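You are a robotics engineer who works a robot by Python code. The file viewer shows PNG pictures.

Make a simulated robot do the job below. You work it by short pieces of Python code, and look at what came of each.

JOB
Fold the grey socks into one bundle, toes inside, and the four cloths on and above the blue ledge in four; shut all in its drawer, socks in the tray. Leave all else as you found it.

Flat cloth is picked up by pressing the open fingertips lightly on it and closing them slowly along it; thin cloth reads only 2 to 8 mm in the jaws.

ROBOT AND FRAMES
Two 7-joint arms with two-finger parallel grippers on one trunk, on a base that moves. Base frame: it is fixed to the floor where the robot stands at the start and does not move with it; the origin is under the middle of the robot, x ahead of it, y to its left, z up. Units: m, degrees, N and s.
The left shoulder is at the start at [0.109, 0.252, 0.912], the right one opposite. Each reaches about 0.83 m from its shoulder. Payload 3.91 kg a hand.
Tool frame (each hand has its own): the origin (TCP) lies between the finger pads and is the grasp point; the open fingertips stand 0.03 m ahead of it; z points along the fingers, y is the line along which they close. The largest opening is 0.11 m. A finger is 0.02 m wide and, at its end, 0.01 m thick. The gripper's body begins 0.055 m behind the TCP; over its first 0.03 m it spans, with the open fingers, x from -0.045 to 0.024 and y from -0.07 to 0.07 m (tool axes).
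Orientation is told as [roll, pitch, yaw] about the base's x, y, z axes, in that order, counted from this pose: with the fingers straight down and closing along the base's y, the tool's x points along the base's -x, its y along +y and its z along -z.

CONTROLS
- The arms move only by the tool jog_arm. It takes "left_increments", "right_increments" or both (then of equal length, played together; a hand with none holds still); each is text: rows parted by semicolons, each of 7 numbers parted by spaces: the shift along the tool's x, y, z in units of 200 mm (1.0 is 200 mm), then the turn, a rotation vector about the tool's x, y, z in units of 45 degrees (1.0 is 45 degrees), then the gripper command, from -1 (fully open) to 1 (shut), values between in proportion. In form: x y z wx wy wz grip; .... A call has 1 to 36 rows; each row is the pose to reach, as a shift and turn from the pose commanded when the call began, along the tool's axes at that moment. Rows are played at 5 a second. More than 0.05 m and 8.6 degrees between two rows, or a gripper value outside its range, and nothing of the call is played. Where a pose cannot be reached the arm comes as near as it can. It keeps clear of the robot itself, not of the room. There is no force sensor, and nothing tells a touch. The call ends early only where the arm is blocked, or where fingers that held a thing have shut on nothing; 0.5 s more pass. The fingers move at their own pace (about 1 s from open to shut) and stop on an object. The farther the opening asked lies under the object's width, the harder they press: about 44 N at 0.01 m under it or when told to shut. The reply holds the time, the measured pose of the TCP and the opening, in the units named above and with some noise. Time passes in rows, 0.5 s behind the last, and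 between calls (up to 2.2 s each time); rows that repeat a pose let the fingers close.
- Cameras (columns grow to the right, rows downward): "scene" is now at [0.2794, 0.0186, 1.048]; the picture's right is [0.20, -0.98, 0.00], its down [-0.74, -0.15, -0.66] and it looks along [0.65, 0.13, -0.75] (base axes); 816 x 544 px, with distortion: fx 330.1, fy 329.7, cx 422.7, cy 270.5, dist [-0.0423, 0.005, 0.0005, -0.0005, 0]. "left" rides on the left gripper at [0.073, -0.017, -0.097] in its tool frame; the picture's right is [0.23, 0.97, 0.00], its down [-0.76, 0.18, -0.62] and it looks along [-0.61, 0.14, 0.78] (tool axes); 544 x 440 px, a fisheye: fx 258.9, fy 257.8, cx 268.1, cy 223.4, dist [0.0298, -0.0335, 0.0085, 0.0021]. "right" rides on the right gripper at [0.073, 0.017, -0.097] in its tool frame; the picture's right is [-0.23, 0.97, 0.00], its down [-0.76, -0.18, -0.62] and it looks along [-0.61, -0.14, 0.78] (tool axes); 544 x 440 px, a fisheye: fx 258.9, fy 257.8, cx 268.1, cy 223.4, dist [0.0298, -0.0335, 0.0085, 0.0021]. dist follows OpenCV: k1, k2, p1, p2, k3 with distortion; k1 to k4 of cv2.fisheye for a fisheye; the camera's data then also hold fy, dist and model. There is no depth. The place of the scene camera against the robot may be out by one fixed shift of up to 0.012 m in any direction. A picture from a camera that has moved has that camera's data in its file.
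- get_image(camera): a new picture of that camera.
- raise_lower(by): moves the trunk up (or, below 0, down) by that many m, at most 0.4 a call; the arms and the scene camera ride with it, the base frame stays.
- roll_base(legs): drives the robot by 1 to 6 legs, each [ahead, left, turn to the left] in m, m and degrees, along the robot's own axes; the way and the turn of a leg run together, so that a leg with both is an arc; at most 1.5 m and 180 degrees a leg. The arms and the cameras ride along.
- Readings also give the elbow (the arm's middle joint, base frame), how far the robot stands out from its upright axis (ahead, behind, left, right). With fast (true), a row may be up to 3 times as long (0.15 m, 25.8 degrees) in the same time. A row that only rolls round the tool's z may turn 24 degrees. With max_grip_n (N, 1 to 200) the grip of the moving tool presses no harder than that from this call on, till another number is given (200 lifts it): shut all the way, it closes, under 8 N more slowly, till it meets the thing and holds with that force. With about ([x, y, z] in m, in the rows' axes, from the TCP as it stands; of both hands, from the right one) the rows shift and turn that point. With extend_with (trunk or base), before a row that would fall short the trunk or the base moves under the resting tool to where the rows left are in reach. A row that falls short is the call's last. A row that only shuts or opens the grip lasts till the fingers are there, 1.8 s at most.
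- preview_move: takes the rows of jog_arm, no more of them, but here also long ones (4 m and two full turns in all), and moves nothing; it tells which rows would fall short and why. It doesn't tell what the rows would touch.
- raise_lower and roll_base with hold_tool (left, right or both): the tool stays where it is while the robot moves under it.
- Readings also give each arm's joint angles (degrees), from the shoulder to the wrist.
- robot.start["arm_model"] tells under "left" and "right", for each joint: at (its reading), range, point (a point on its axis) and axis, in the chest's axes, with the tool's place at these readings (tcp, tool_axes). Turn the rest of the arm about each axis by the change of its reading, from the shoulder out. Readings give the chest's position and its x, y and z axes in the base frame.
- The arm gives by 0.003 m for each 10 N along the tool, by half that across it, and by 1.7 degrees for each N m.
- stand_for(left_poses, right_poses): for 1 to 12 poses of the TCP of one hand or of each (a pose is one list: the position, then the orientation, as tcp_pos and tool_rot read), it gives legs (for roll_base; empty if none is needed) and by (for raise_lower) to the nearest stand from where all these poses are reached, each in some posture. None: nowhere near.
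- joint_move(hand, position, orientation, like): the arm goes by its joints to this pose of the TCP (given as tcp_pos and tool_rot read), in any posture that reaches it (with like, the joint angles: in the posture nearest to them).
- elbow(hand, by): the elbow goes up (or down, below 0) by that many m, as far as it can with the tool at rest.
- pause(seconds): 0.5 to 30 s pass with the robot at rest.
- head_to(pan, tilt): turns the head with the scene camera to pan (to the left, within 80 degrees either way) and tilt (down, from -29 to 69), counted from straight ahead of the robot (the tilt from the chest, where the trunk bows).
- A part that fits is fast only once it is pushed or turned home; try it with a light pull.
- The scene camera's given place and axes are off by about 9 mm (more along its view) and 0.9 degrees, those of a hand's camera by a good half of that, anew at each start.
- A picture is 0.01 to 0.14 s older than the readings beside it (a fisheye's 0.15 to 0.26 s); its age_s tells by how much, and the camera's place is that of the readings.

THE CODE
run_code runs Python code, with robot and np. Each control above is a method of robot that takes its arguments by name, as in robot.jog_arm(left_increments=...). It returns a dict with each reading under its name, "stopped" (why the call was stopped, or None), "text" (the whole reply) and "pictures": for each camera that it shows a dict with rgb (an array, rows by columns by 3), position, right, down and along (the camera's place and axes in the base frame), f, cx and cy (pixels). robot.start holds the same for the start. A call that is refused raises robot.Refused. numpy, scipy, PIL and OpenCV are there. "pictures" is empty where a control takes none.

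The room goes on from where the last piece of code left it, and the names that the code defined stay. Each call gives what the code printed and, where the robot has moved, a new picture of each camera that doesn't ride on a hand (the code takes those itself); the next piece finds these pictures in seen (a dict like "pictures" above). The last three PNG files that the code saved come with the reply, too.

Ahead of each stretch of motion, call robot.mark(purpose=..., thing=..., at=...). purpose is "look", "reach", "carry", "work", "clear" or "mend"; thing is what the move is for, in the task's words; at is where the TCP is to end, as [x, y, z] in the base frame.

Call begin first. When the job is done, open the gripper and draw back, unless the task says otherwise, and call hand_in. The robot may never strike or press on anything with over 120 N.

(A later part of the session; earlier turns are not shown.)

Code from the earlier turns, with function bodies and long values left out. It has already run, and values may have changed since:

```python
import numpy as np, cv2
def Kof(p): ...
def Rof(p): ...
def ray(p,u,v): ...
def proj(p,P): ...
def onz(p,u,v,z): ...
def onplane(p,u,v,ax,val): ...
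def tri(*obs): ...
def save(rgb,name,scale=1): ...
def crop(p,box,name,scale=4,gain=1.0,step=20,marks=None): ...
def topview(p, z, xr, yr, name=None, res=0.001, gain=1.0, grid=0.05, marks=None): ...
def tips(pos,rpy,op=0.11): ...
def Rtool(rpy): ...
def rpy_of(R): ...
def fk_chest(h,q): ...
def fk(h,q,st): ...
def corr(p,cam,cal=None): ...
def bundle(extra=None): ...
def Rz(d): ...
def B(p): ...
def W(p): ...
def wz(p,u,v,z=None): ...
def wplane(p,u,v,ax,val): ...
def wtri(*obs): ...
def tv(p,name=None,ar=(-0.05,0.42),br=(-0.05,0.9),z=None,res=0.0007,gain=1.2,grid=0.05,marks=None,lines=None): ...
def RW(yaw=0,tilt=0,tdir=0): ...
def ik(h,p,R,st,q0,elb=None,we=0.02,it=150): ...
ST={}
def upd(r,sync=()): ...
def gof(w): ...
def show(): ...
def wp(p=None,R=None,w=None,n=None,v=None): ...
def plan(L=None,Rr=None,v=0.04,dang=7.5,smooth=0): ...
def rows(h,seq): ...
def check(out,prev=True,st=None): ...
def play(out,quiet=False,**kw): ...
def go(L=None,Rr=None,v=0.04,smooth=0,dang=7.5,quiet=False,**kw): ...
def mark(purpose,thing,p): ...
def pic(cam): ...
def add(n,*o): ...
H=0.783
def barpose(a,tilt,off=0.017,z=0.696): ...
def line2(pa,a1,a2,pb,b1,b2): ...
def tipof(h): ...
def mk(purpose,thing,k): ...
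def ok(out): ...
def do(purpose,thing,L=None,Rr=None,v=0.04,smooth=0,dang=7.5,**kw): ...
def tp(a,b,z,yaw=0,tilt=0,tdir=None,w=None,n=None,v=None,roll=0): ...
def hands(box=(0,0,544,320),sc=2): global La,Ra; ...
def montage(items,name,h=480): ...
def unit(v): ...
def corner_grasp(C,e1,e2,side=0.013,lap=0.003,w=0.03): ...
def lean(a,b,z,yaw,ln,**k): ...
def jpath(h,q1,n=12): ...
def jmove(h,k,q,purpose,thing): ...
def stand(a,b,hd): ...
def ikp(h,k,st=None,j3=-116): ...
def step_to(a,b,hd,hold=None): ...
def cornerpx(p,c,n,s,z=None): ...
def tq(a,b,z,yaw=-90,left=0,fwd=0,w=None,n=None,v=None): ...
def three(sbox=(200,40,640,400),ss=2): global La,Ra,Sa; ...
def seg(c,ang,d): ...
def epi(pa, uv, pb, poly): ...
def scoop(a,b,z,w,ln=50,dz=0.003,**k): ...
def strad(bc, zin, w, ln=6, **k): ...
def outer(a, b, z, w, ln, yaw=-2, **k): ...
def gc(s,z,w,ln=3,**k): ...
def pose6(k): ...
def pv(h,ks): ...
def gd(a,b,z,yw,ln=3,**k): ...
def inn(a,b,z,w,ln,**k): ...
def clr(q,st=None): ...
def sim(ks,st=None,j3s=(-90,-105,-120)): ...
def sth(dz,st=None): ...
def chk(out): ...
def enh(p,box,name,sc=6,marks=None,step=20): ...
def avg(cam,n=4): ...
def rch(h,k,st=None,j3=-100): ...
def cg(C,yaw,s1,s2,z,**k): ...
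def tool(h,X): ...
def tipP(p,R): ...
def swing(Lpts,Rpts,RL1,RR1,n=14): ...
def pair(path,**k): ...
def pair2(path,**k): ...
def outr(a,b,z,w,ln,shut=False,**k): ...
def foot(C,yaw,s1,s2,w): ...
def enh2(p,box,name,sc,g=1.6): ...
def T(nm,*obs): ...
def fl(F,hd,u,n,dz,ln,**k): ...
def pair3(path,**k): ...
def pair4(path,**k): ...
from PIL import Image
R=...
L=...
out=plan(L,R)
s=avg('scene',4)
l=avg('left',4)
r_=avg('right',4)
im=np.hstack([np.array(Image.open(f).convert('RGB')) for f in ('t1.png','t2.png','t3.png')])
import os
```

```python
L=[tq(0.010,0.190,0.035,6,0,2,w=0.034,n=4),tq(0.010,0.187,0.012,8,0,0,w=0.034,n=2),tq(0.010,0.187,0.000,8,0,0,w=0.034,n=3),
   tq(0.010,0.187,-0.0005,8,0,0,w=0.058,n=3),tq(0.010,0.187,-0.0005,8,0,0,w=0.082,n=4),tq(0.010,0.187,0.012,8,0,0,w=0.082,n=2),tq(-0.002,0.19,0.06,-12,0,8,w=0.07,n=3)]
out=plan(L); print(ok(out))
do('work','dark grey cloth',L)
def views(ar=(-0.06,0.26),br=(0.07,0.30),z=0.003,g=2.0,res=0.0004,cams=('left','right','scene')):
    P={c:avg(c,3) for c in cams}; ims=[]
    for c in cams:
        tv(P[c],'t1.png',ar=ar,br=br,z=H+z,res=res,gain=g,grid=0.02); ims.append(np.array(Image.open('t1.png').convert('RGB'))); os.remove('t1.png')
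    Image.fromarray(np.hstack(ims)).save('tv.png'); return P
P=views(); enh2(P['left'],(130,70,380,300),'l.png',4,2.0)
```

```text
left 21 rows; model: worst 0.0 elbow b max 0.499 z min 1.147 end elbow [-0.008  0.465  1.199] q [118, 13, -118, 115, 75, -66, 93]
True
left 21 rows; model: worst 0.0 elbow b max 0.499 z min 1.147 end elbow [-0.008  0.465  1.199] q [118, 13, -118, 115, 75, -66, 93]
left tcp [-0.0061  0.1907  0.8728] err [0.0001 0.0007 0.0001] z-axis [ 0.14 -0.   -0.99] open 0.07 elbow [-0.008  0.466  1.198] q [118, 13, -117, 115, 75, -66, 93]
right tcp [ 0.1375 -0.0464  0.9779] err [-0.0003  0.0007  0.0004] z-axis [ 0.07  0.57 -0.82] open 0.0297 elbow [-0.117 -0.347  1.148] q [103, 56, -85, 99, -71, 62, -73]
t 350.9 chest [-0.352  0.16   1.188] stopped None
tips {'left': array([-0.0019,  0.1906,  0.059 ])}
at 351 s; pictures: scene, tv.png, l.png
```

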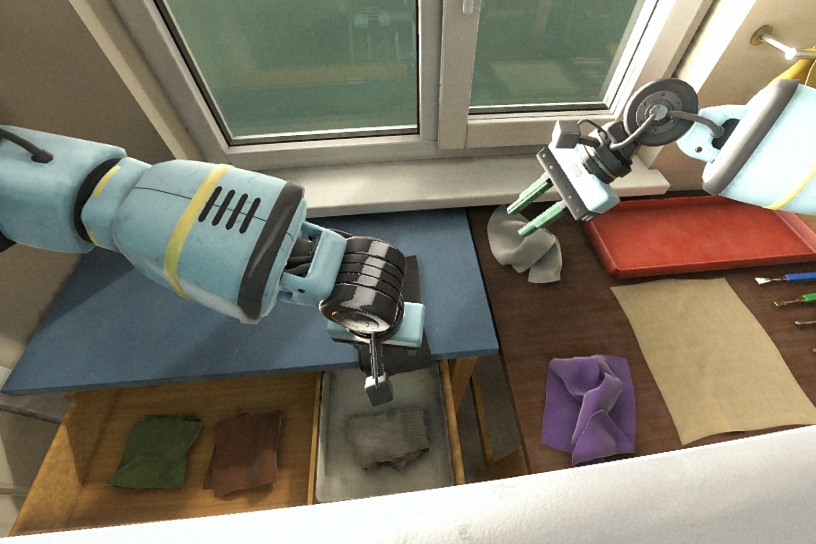

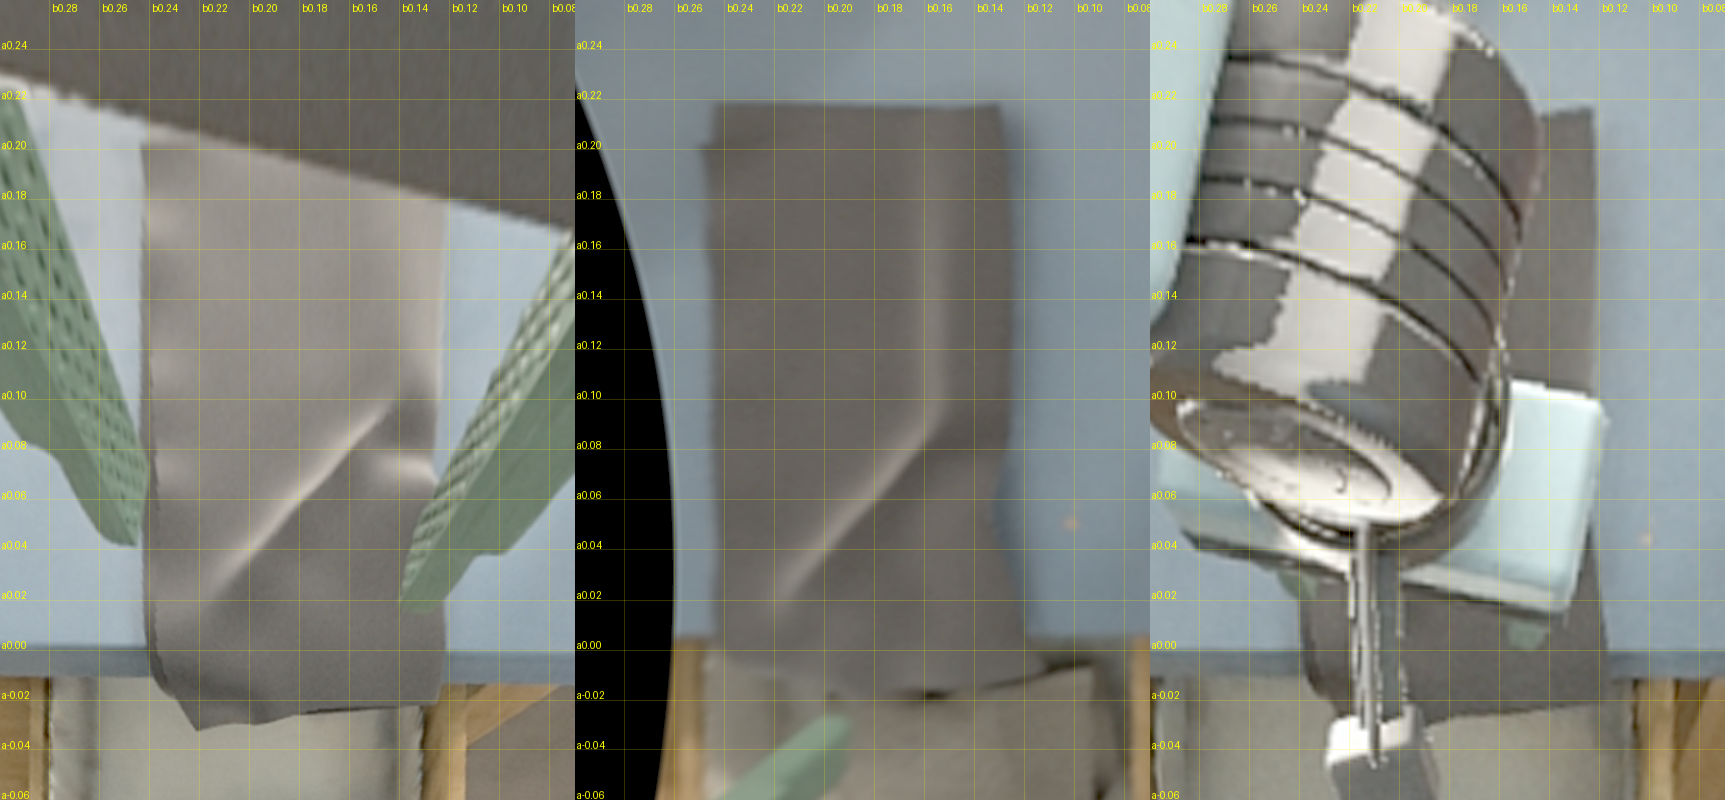

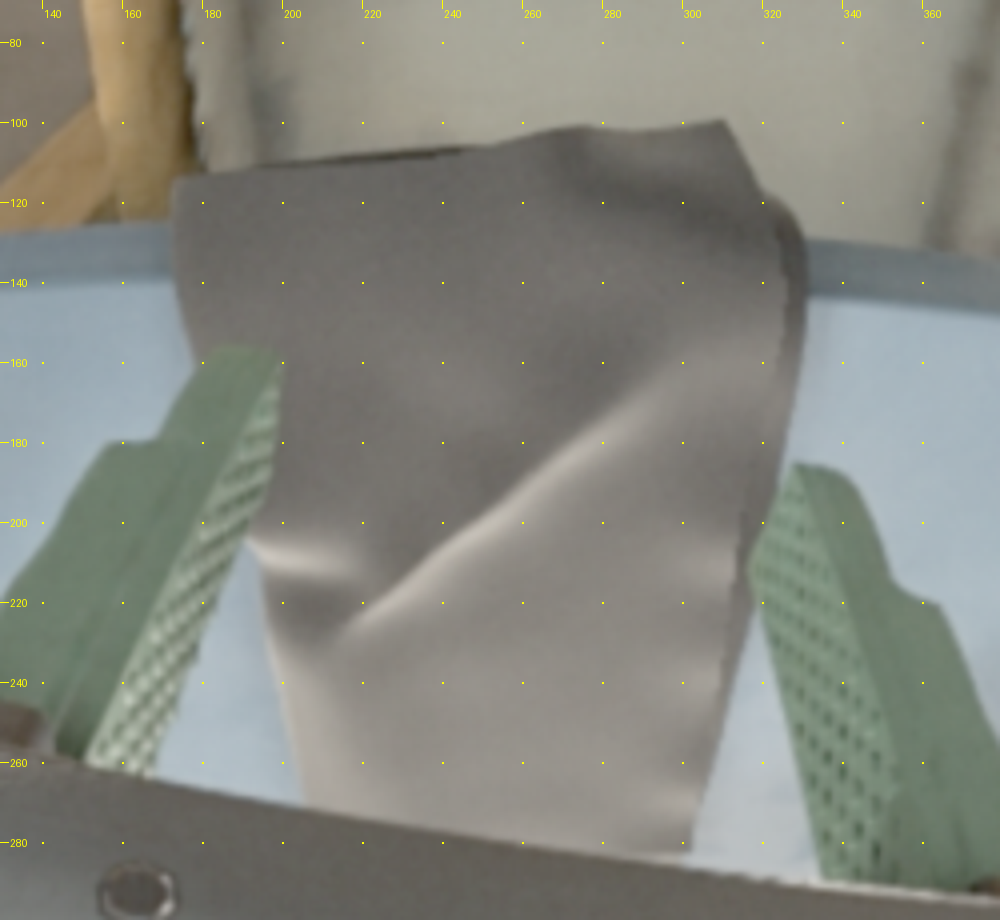

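```python
bg=0.181
L=[tq(-0.02,0.185,0.055,-50,0,25,w=0.05),outr(-0.044,bg,0.002,0.046,44),outr(-0.040,bg,-0.028,0.046,50,n=3),outr(-0.020,bg,-0.029,0.046,50,n=2),outr(-0.0075,bg,-0.028,0.044,50,n=2)]
out=plan(L,smooth=1); print(ok(out)); chk(out)
do('reach','dark grey cloth',L,smooth=1)
l=avg('left',3); enh2(l,(130,60,420,300),'l.png',4,2.0); r_=avg('right',3); enh2(r_,(90,0,340,130),'r.png',4,2.0)
```

```text
left 19 rows; model: worst 0.0005 elbow b max 0.457 z min 1.141 end elbow [-0.018  0.32   1.148] q [111, -14, -145, 115, 30, -87, 65]
True
lever, wall clearance [0.315 0.328]
left 19 rows; model: worst 0.0005 elbow b max 0.457 z min 1.141 end elbow [-0.018  0.32   1.148] q [111, -14, -145, 115, 30, -87, 65]
left tcp [-0.0165  0.1812  0.7907] err [-0.0001  0.0002 -0.0004] z-axis [ 0.76 -0.   -0.64] open 0.0439 elbow [-0.015  0.381  1.097] q [101, -2, -136, 115, 21, -94, 51]
right tcp [ 0.1375 -0.0462  0.9774] err [-0.0004  0.001  -0.0001] z-axis [ 0.07  0.57 -0.82] open 0.0297 elbow [-0.117 -0.347  1.148] q [102, 56, -85, 99, -71, 61, -73]
t 355.2 chest [-0.352  0.16   1.189] stopped None
tips {'left': array([ 0.0065,  0.1811, -0.0117])}
at 355 s; pictures: scene, l.png, r.png
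```

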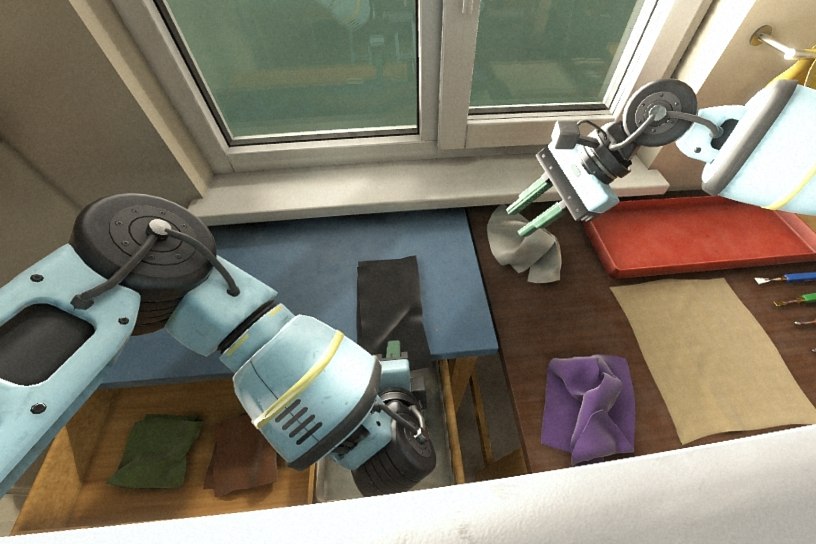

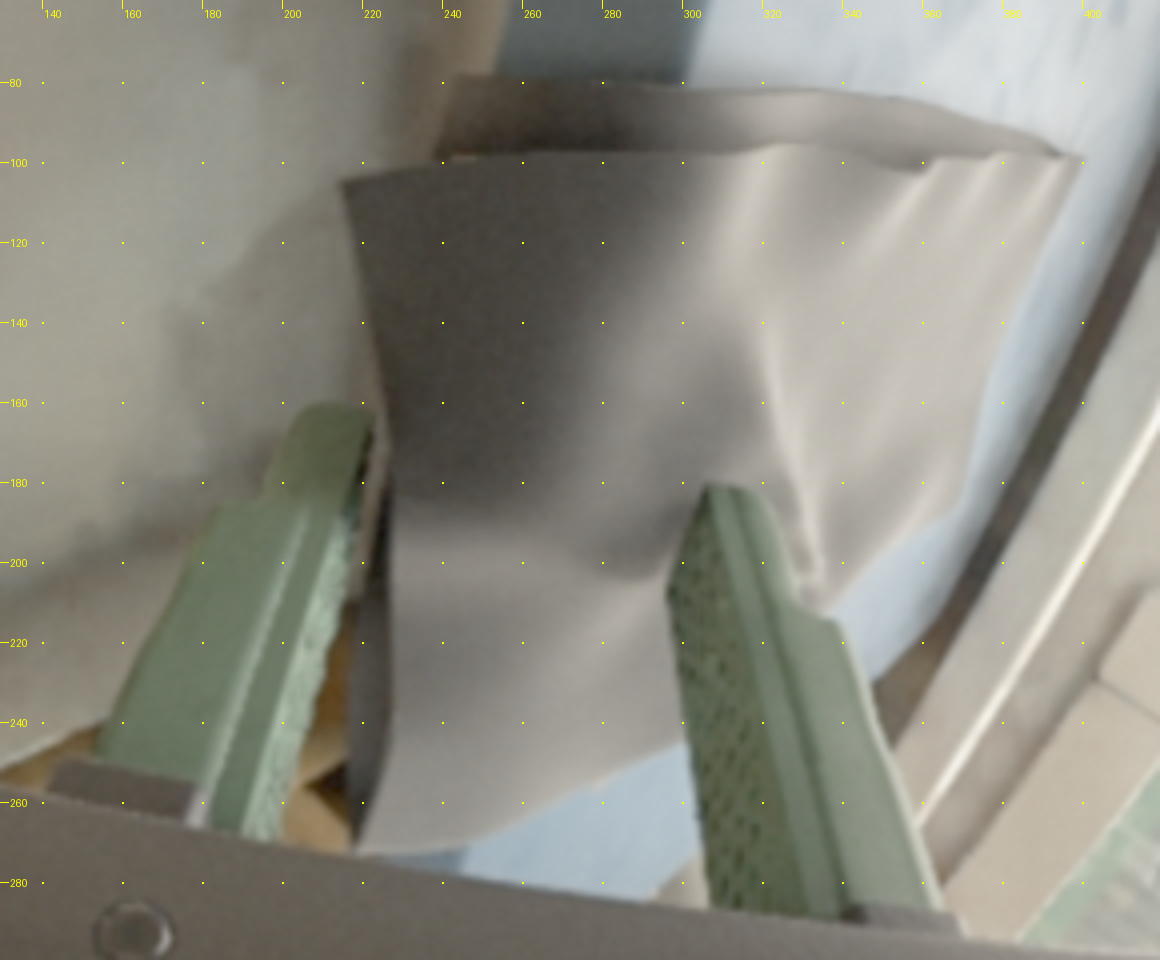

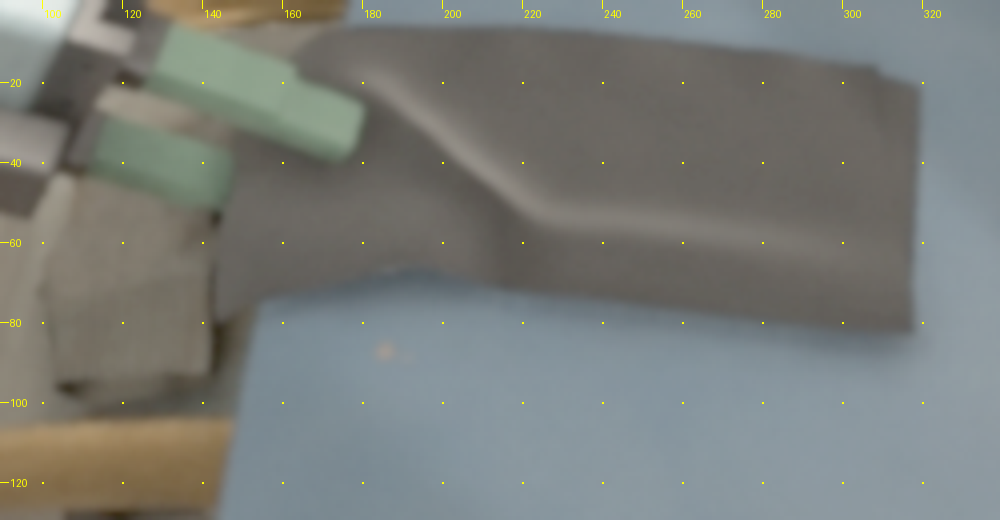

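```python
L=[outr(-0.0065,bg,-0.015,0.027,50,n=2),outr(-0.005,bg,-0.002,0.004,50,shut=True,n=4)]
do('reach','dark grey cloth',L)
l=avg('left',3); enh2(l,(130,60,420,300),'l.png',4,2.0); r_=avg('right',3); enh2(r_,(90,0,340,130),'r.png',4,2.0)
```

```text
left 6 rows; model: worst 0.0 elbow b max 0.381 z min 1.098 end elbow [-0.015  0.38   1.1  ] q [102, -3, -135, 118, 22, -97, 51]
left tcp [-0.0266  0.181   0.8021] err [ 0.0001 -0.      0.0003] z-axis [ 0.77 -0.   -0.64] open 0.0033 elbow [-0.015  0.38   1.099] q [101, -3, -135, 118, 22, -97, 51]
right tcp [ 0.1374 -0.0465  0.9776] err [-0.0004  0.0007  0.0001] z-axis [ 0.07  0.57 -0.82] open 0.0297 elbow [-0.117 -0.347  1.148] q [102, 56, -85, 99, -71, 61, -73]
t 357.0 chest [-0.352  0.16   1.189] stopped None
tips {'left': array([-0.0036,  0.181 , -0.0002])}
at 357 s; pictures: scene, l.png, r.png
```

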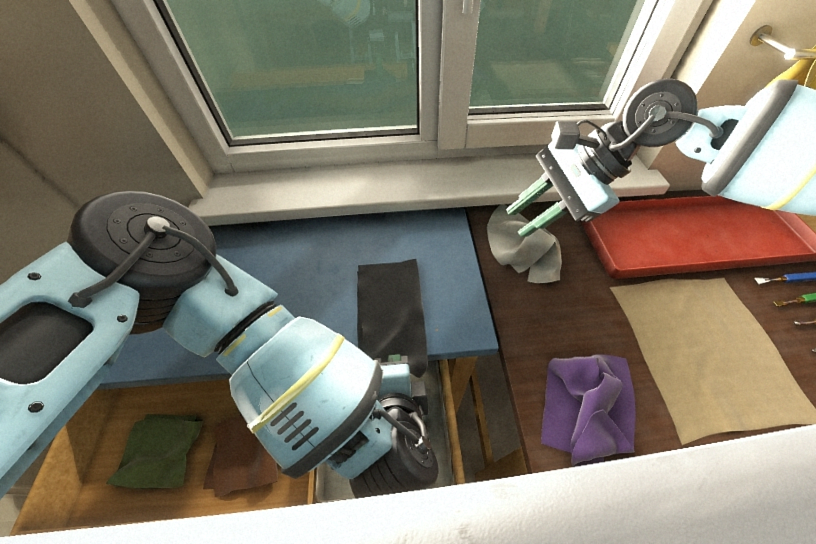

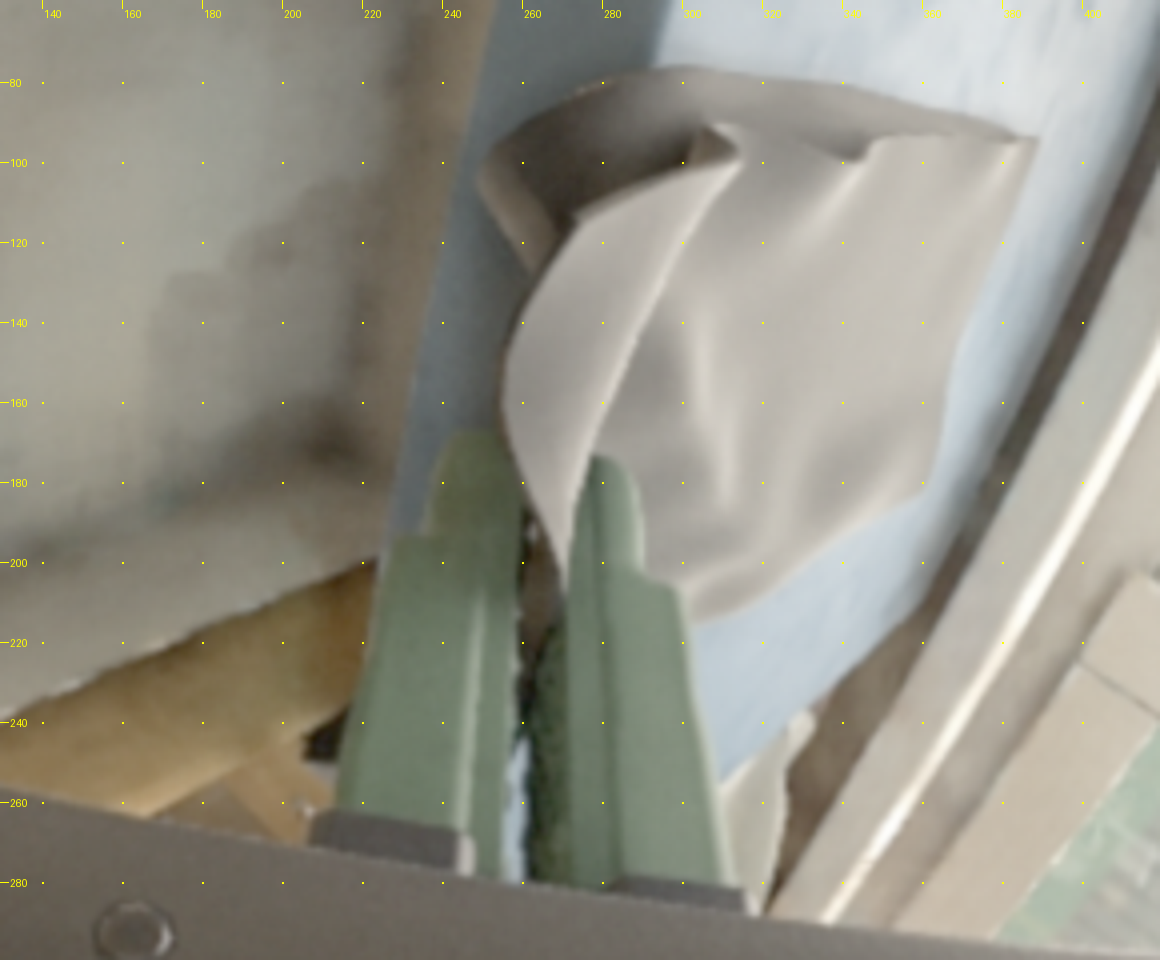

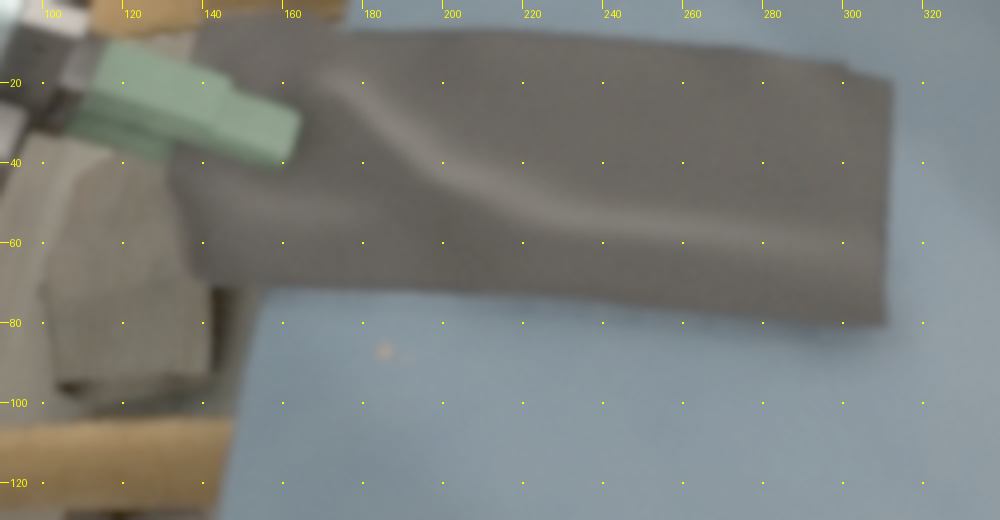

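```python
L=[tq(-0.018,bg,0.048,-90.5,0,36),tq(-0.031,bg,0.088,-90.5,0,22),tq(-0.034,bg,0.110,-90.5,0,12)]
do('work','dark grey cloth',L,smooth=1,v=0.025)
P=views(ar=(-0.06,0.2),br=(0.07,0.30)); enh2(P['left'],(130,60,420,300),'l.png',4,2.0); enh2(P['right'],(60,0,340,130),'r.png',4,2.0)
```

```text
left 7 rows; model: worst 0.0 elbow b max 0.467 z min 1.117 end elbow [-0.008  0.467  1.199] q [117, 13, -108, 124, 73, -78, 22]
left tcp [-0.0405  0.1813  0.9231] err [-0.0003  0.0003  0.0008] z-axis [ 0.2  -0.01 -0.98] open 0.0033 elbow [-0.008  0.47   1.195] q [116, 14, -107, 124, 72, -78, 22]
right tcp [ 0.1375 -0.0465  0.9776] err [-0.0003  0.0006  0.0001] z-axis [ 0.07  0.57 -0.82] open 0.0297 elbow [-0.117 -0.347  1.148] q [102, 56, -85, 99, -71, 61, -73]
t 358.9 chest [-0.352  0.16   1.189] stopped None
tips {'left': array([-0.0344,  0.1811,  0.1107])}
at 359 s; pictures: scene, tv.png, l.png, r.png
```

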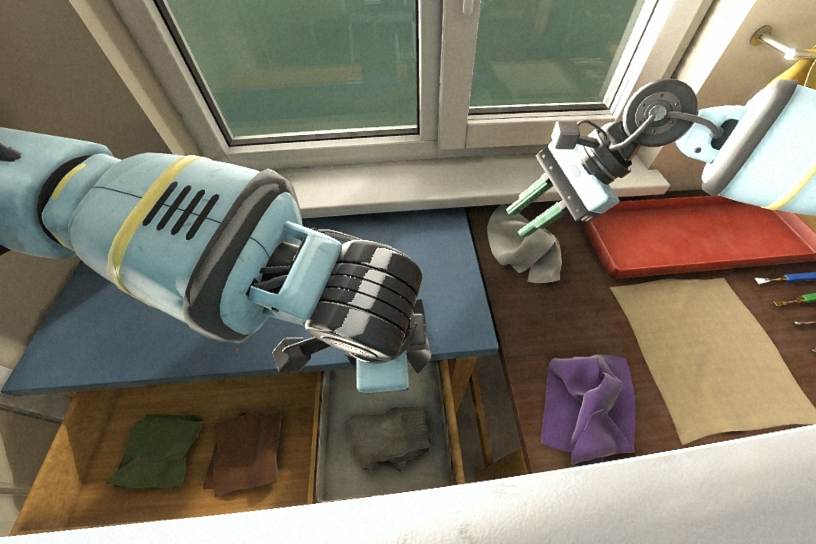

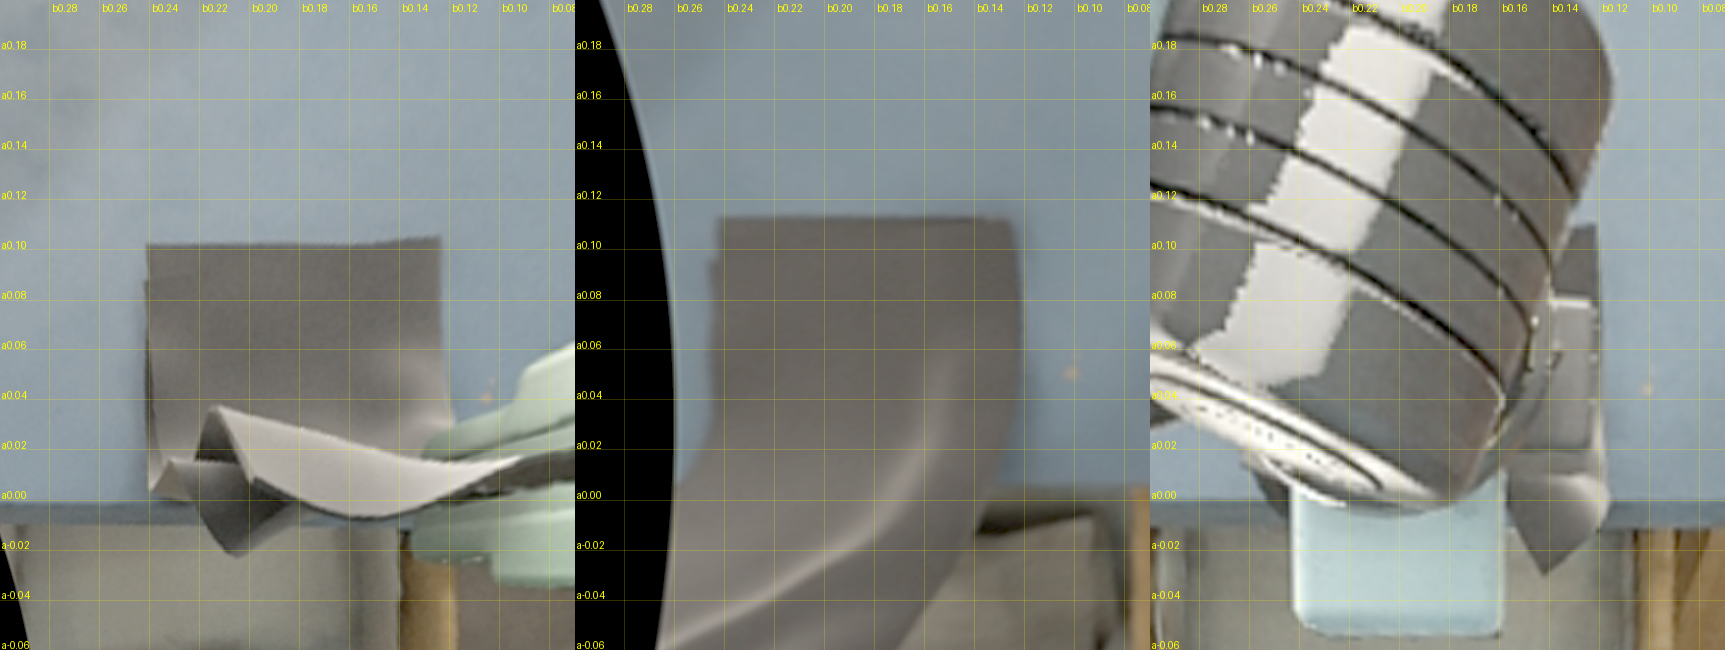

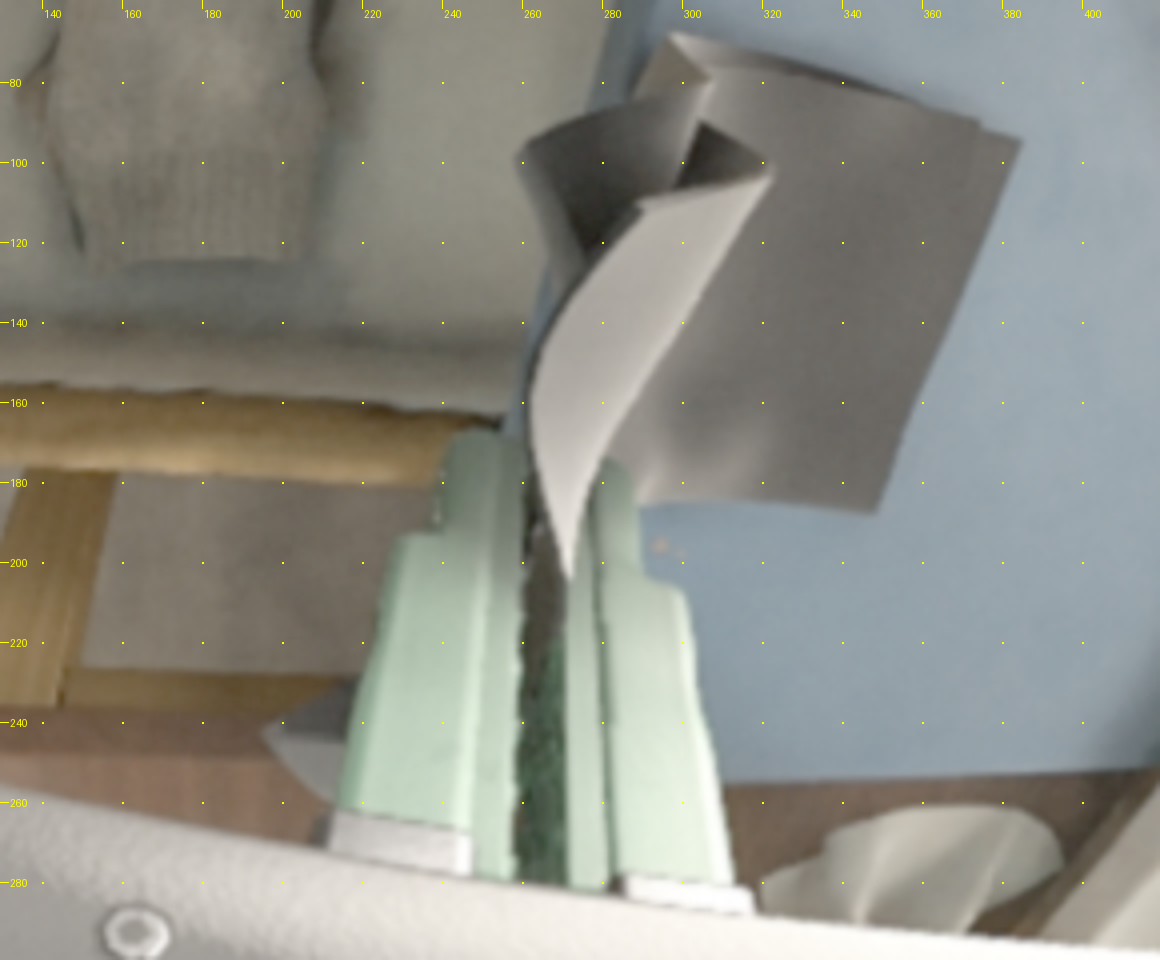

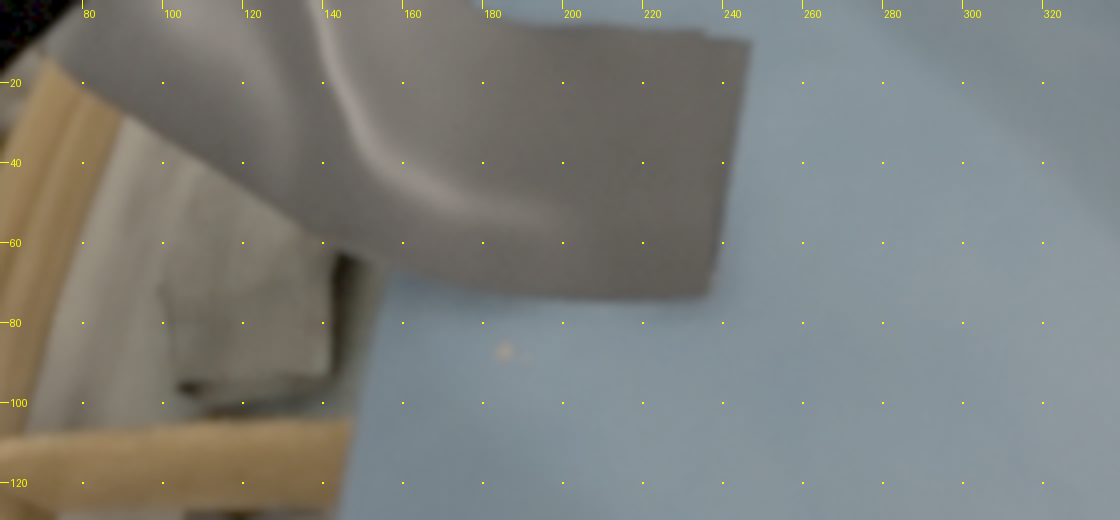

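```python
R_=Rtool(ST['left_tool_rot']); p_=np.array(ST['left_tcp_pos'])
for d in (0,0.02,0.03,0.04,0.05):
    print(d,[np.round(proj(P['left'],p_+R_@[x,0,0.03-d]),0) for x in (0.01,0,-0.01)])
L=[tq(-0.008,bg,0.100,-90.5,0,0),tq(0.026,bg,0.076,-90.5,0,-12),tq(0.051,bg,0.045,-90.5,0,-22),tq(0.058,bg,0.024,-90.5,0,-27)]
out=plan(L,smooth=1,v=0.025); print(ok(out)); chk(out)
do('work','dark grey cloth',L,smooth=1,v=0.025)
P=views(ar=(-0.06,0.2),br=(0.07,0.30)); enh2(P['left'],(130,60,420,300),'l.png',4,2.0); enh2(P['right'],(60,0,340,130),'r.png',4,2.0)
```

```text
0 [array([[266., 170.]]), array([[262., 186.]]), array([[258., 200.]])]
0.02 [array([[266., 189.]]), array([[261., 206.]]), array([[257., 222.]])]
0.03 [array([[265., 201.]]), array([[260., 218.]]), array([[256., 234.]])]
0.04 [array([[265., 215.]]), array([[260., 233.]]), array([[255., 249.]])]
0.05 [array([[265., 230.]]), array([[260., 249.]]), array([[255., 265.]])]
left 7 rows; model: worst 0.0 elbow b max 0.479 z min 1.103 end elbow [-0.013  0.418  1.103] q [100, 5, -104, 64, 108, -86, -35]
True
lever, wall clearance [0.285 0.306]
left 7 rows; model: worst 0.0 elbow b max 0.479 z min 1.103 end elbow [-0.013  0.418  1.103] q [100, 5, -104, 64, 108, -86, -35]
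left tcp [0.0712 0.1808 0.8338] err [-0.0004 -0.0002  0.0001] z-axis [-0.45  0.   -0.89] open 0.0033 elbow [-0.014  0.418  1.1  ] q [98, 5, -102, 64, 107, -87, -35]
right tcp [ 0.1373 -0.0464  0.978 ] err [-0.0005  0.0008  0.0005] z-axis [ 0.07  0.57 -0.82] open 0.0297 elbow [-0.117 -0.347  1.15 ] q [102, 56, -85, 99, -71, 61, -73]
t 360.9 chest [-0.353  0.16   1.19 ] stopped None
tips {'left': array([0.0576, 0.1809, 0.024 ])}
at 361 s; pictures: scene, tv.png, l.png, r.png
```

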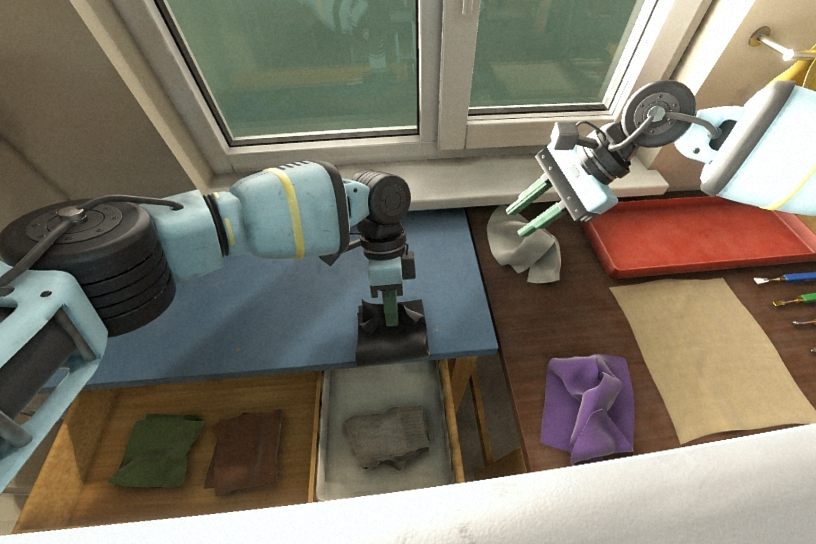

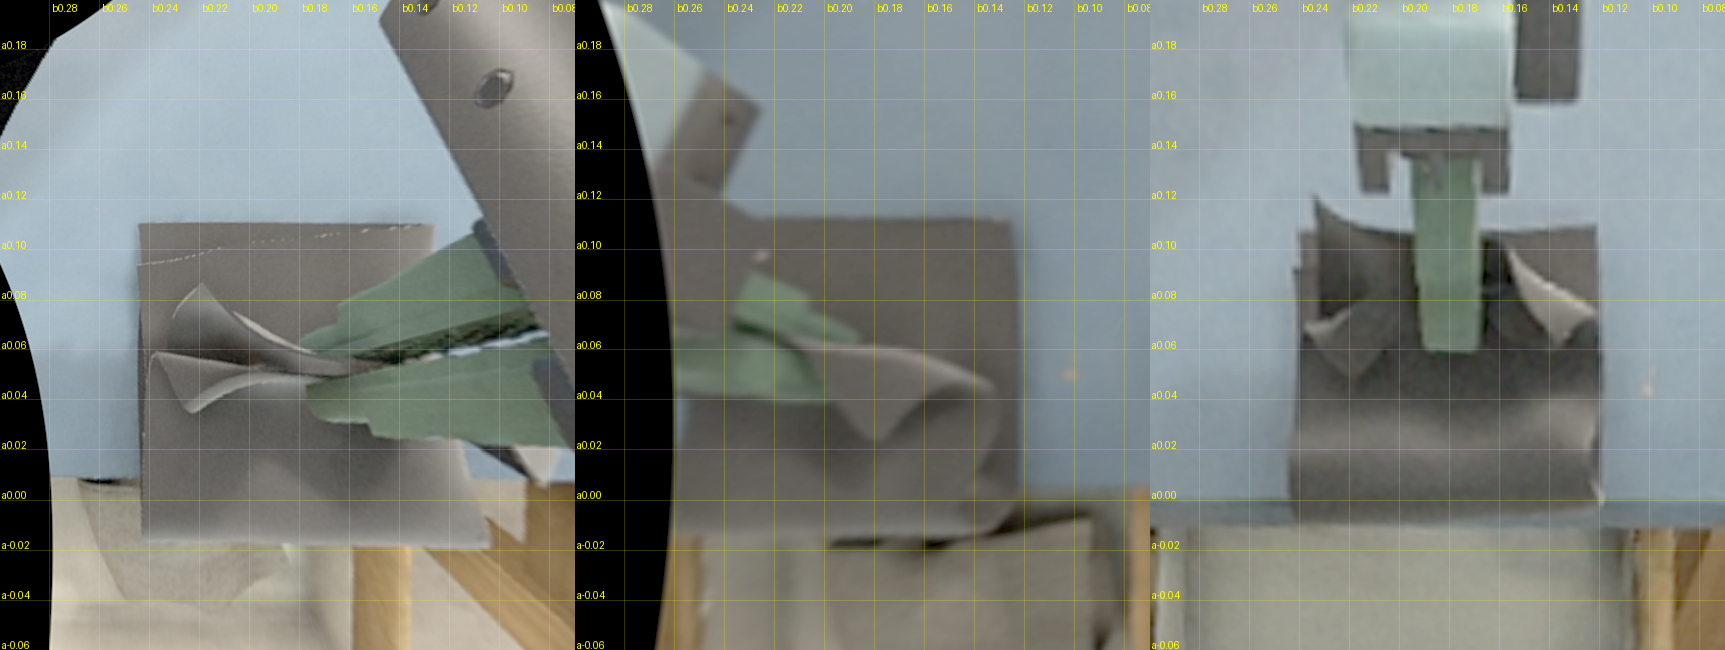

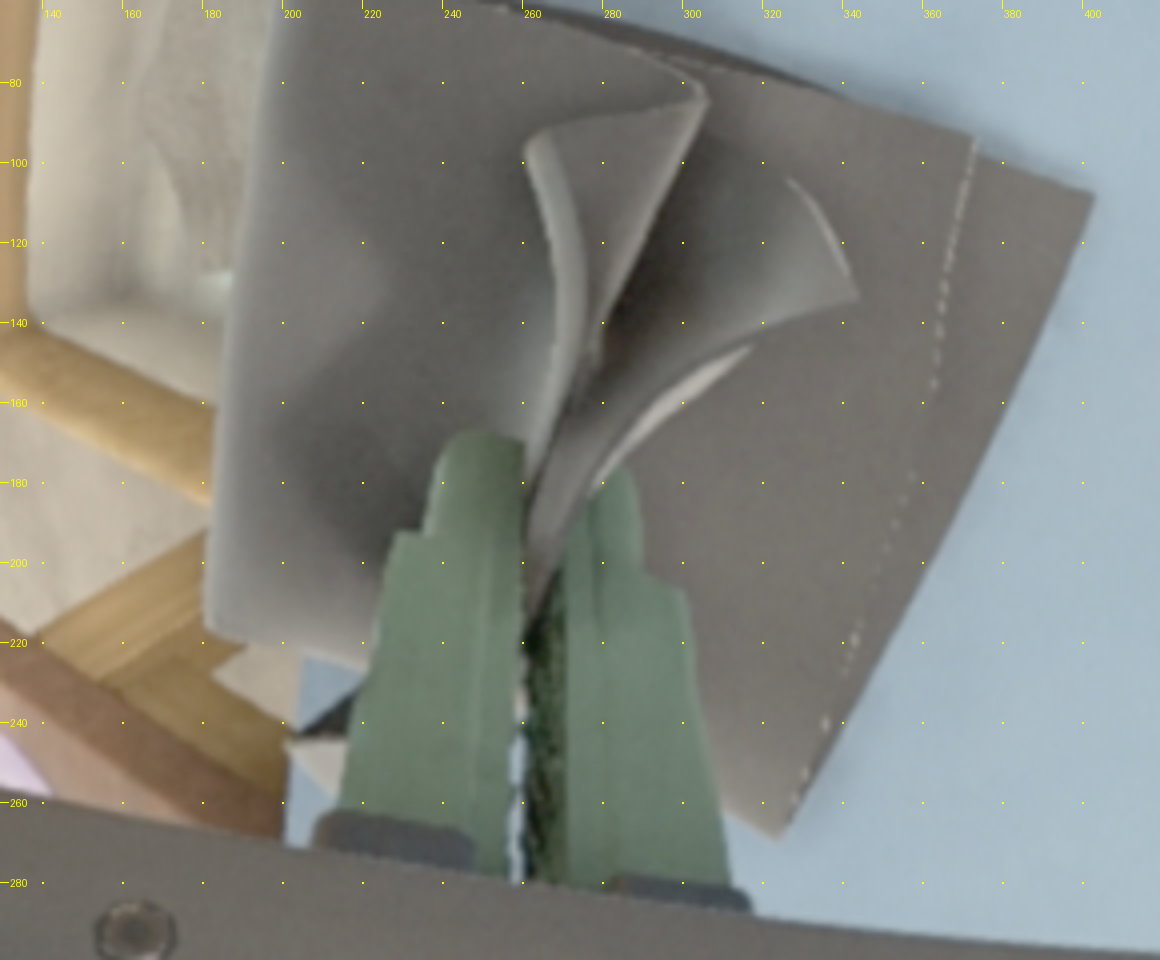

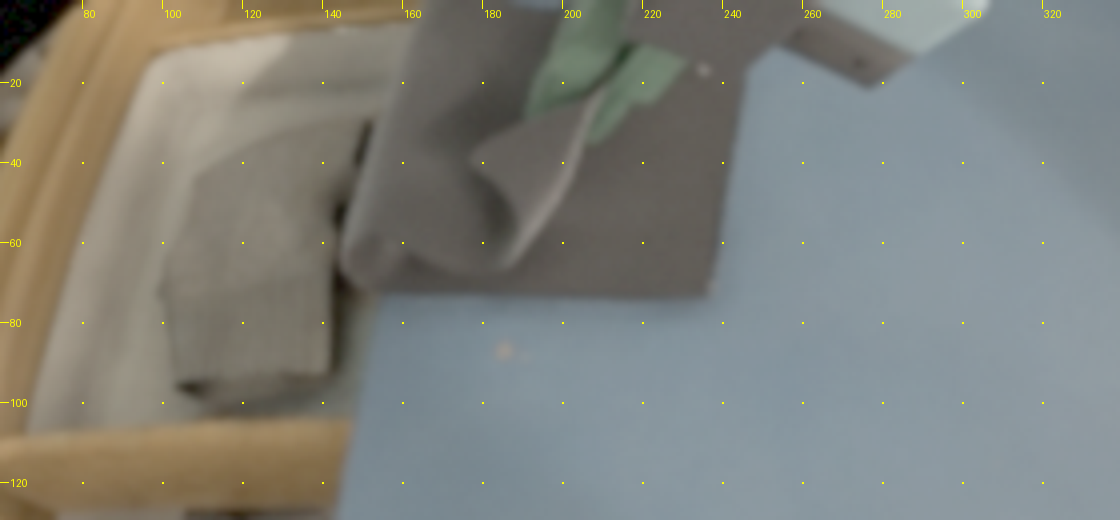

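```python
L=[tq(0.059,bg,0.014,-90.5,0,-31,n=2),tq(0.064,bg,0.016,-90.5,0,-31,w=0.014,n=3),tq(0.085,bg,0.016,-90.5,0,-27,w=0.016,n=3),tq(0.104,bg,0.017,-90.5,0,-21,w=0.016,n=2),tq(0.108,bg,0.042,-90.5,0,-13,w=0.02,n=2),tq(0.06,bg,0.07,-90.5,0,5,w=0.035),inn(0.006,bg,0.062,0.048,30)]
out=plan(L); print(ok(out)); chk(out)
do('clear','dark grey cloth',L)
P=views(ar=(-0.06,0.2),br=(0.07,0.30),z=0.006); enh2(P['left'],(160,40,420,280),'l.png',4,2.0); enh2(P['right'],(60,0,340,130),'r.png',4,2.0)
```

```text
left 19 rows; model: worst 0.0 elbow b max 0.469 z min 1.088 end elbow [-0.006  0.432  1.158] q [110, 7, -121, 124, 45, -83, 38]
True
lever, wall clearance [0.293 0.316]
left 19 rows; model: worst 0.0 elbow b max 0.469 z min 1.088 end elbow [-0.006  0.432  1.158] q [110, 7, -121, 124, 45, -83, 38]
left tcp [-0.0295  0.1811  0.859 ] err [0.0002 0.0001 0.    ] z-axis [ 0.5  -0.   -0.87] open 0.0482 elbow [-0.004  0.429  1.163] q [112, 6, -121, 125, 45, -82, 39]
right tcp [ 0.1375 -0.0464  0.978 ] err [-0.0003  0.0007  0.0005] z-axis [ 0.07  0.57 -0.82] open 0.0297 elbow [-0.117 -0.347  1.148] q [102, 56, -85, 99, -71, 61, -73]
t 365.2 chest [-0.352  0.16   1.189] stopped None
tips {'left': array([-0.0145,  0.181 ,  0.05  ])}
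at 365 s; pictures: scene, tv.png, l.png, r.png
```

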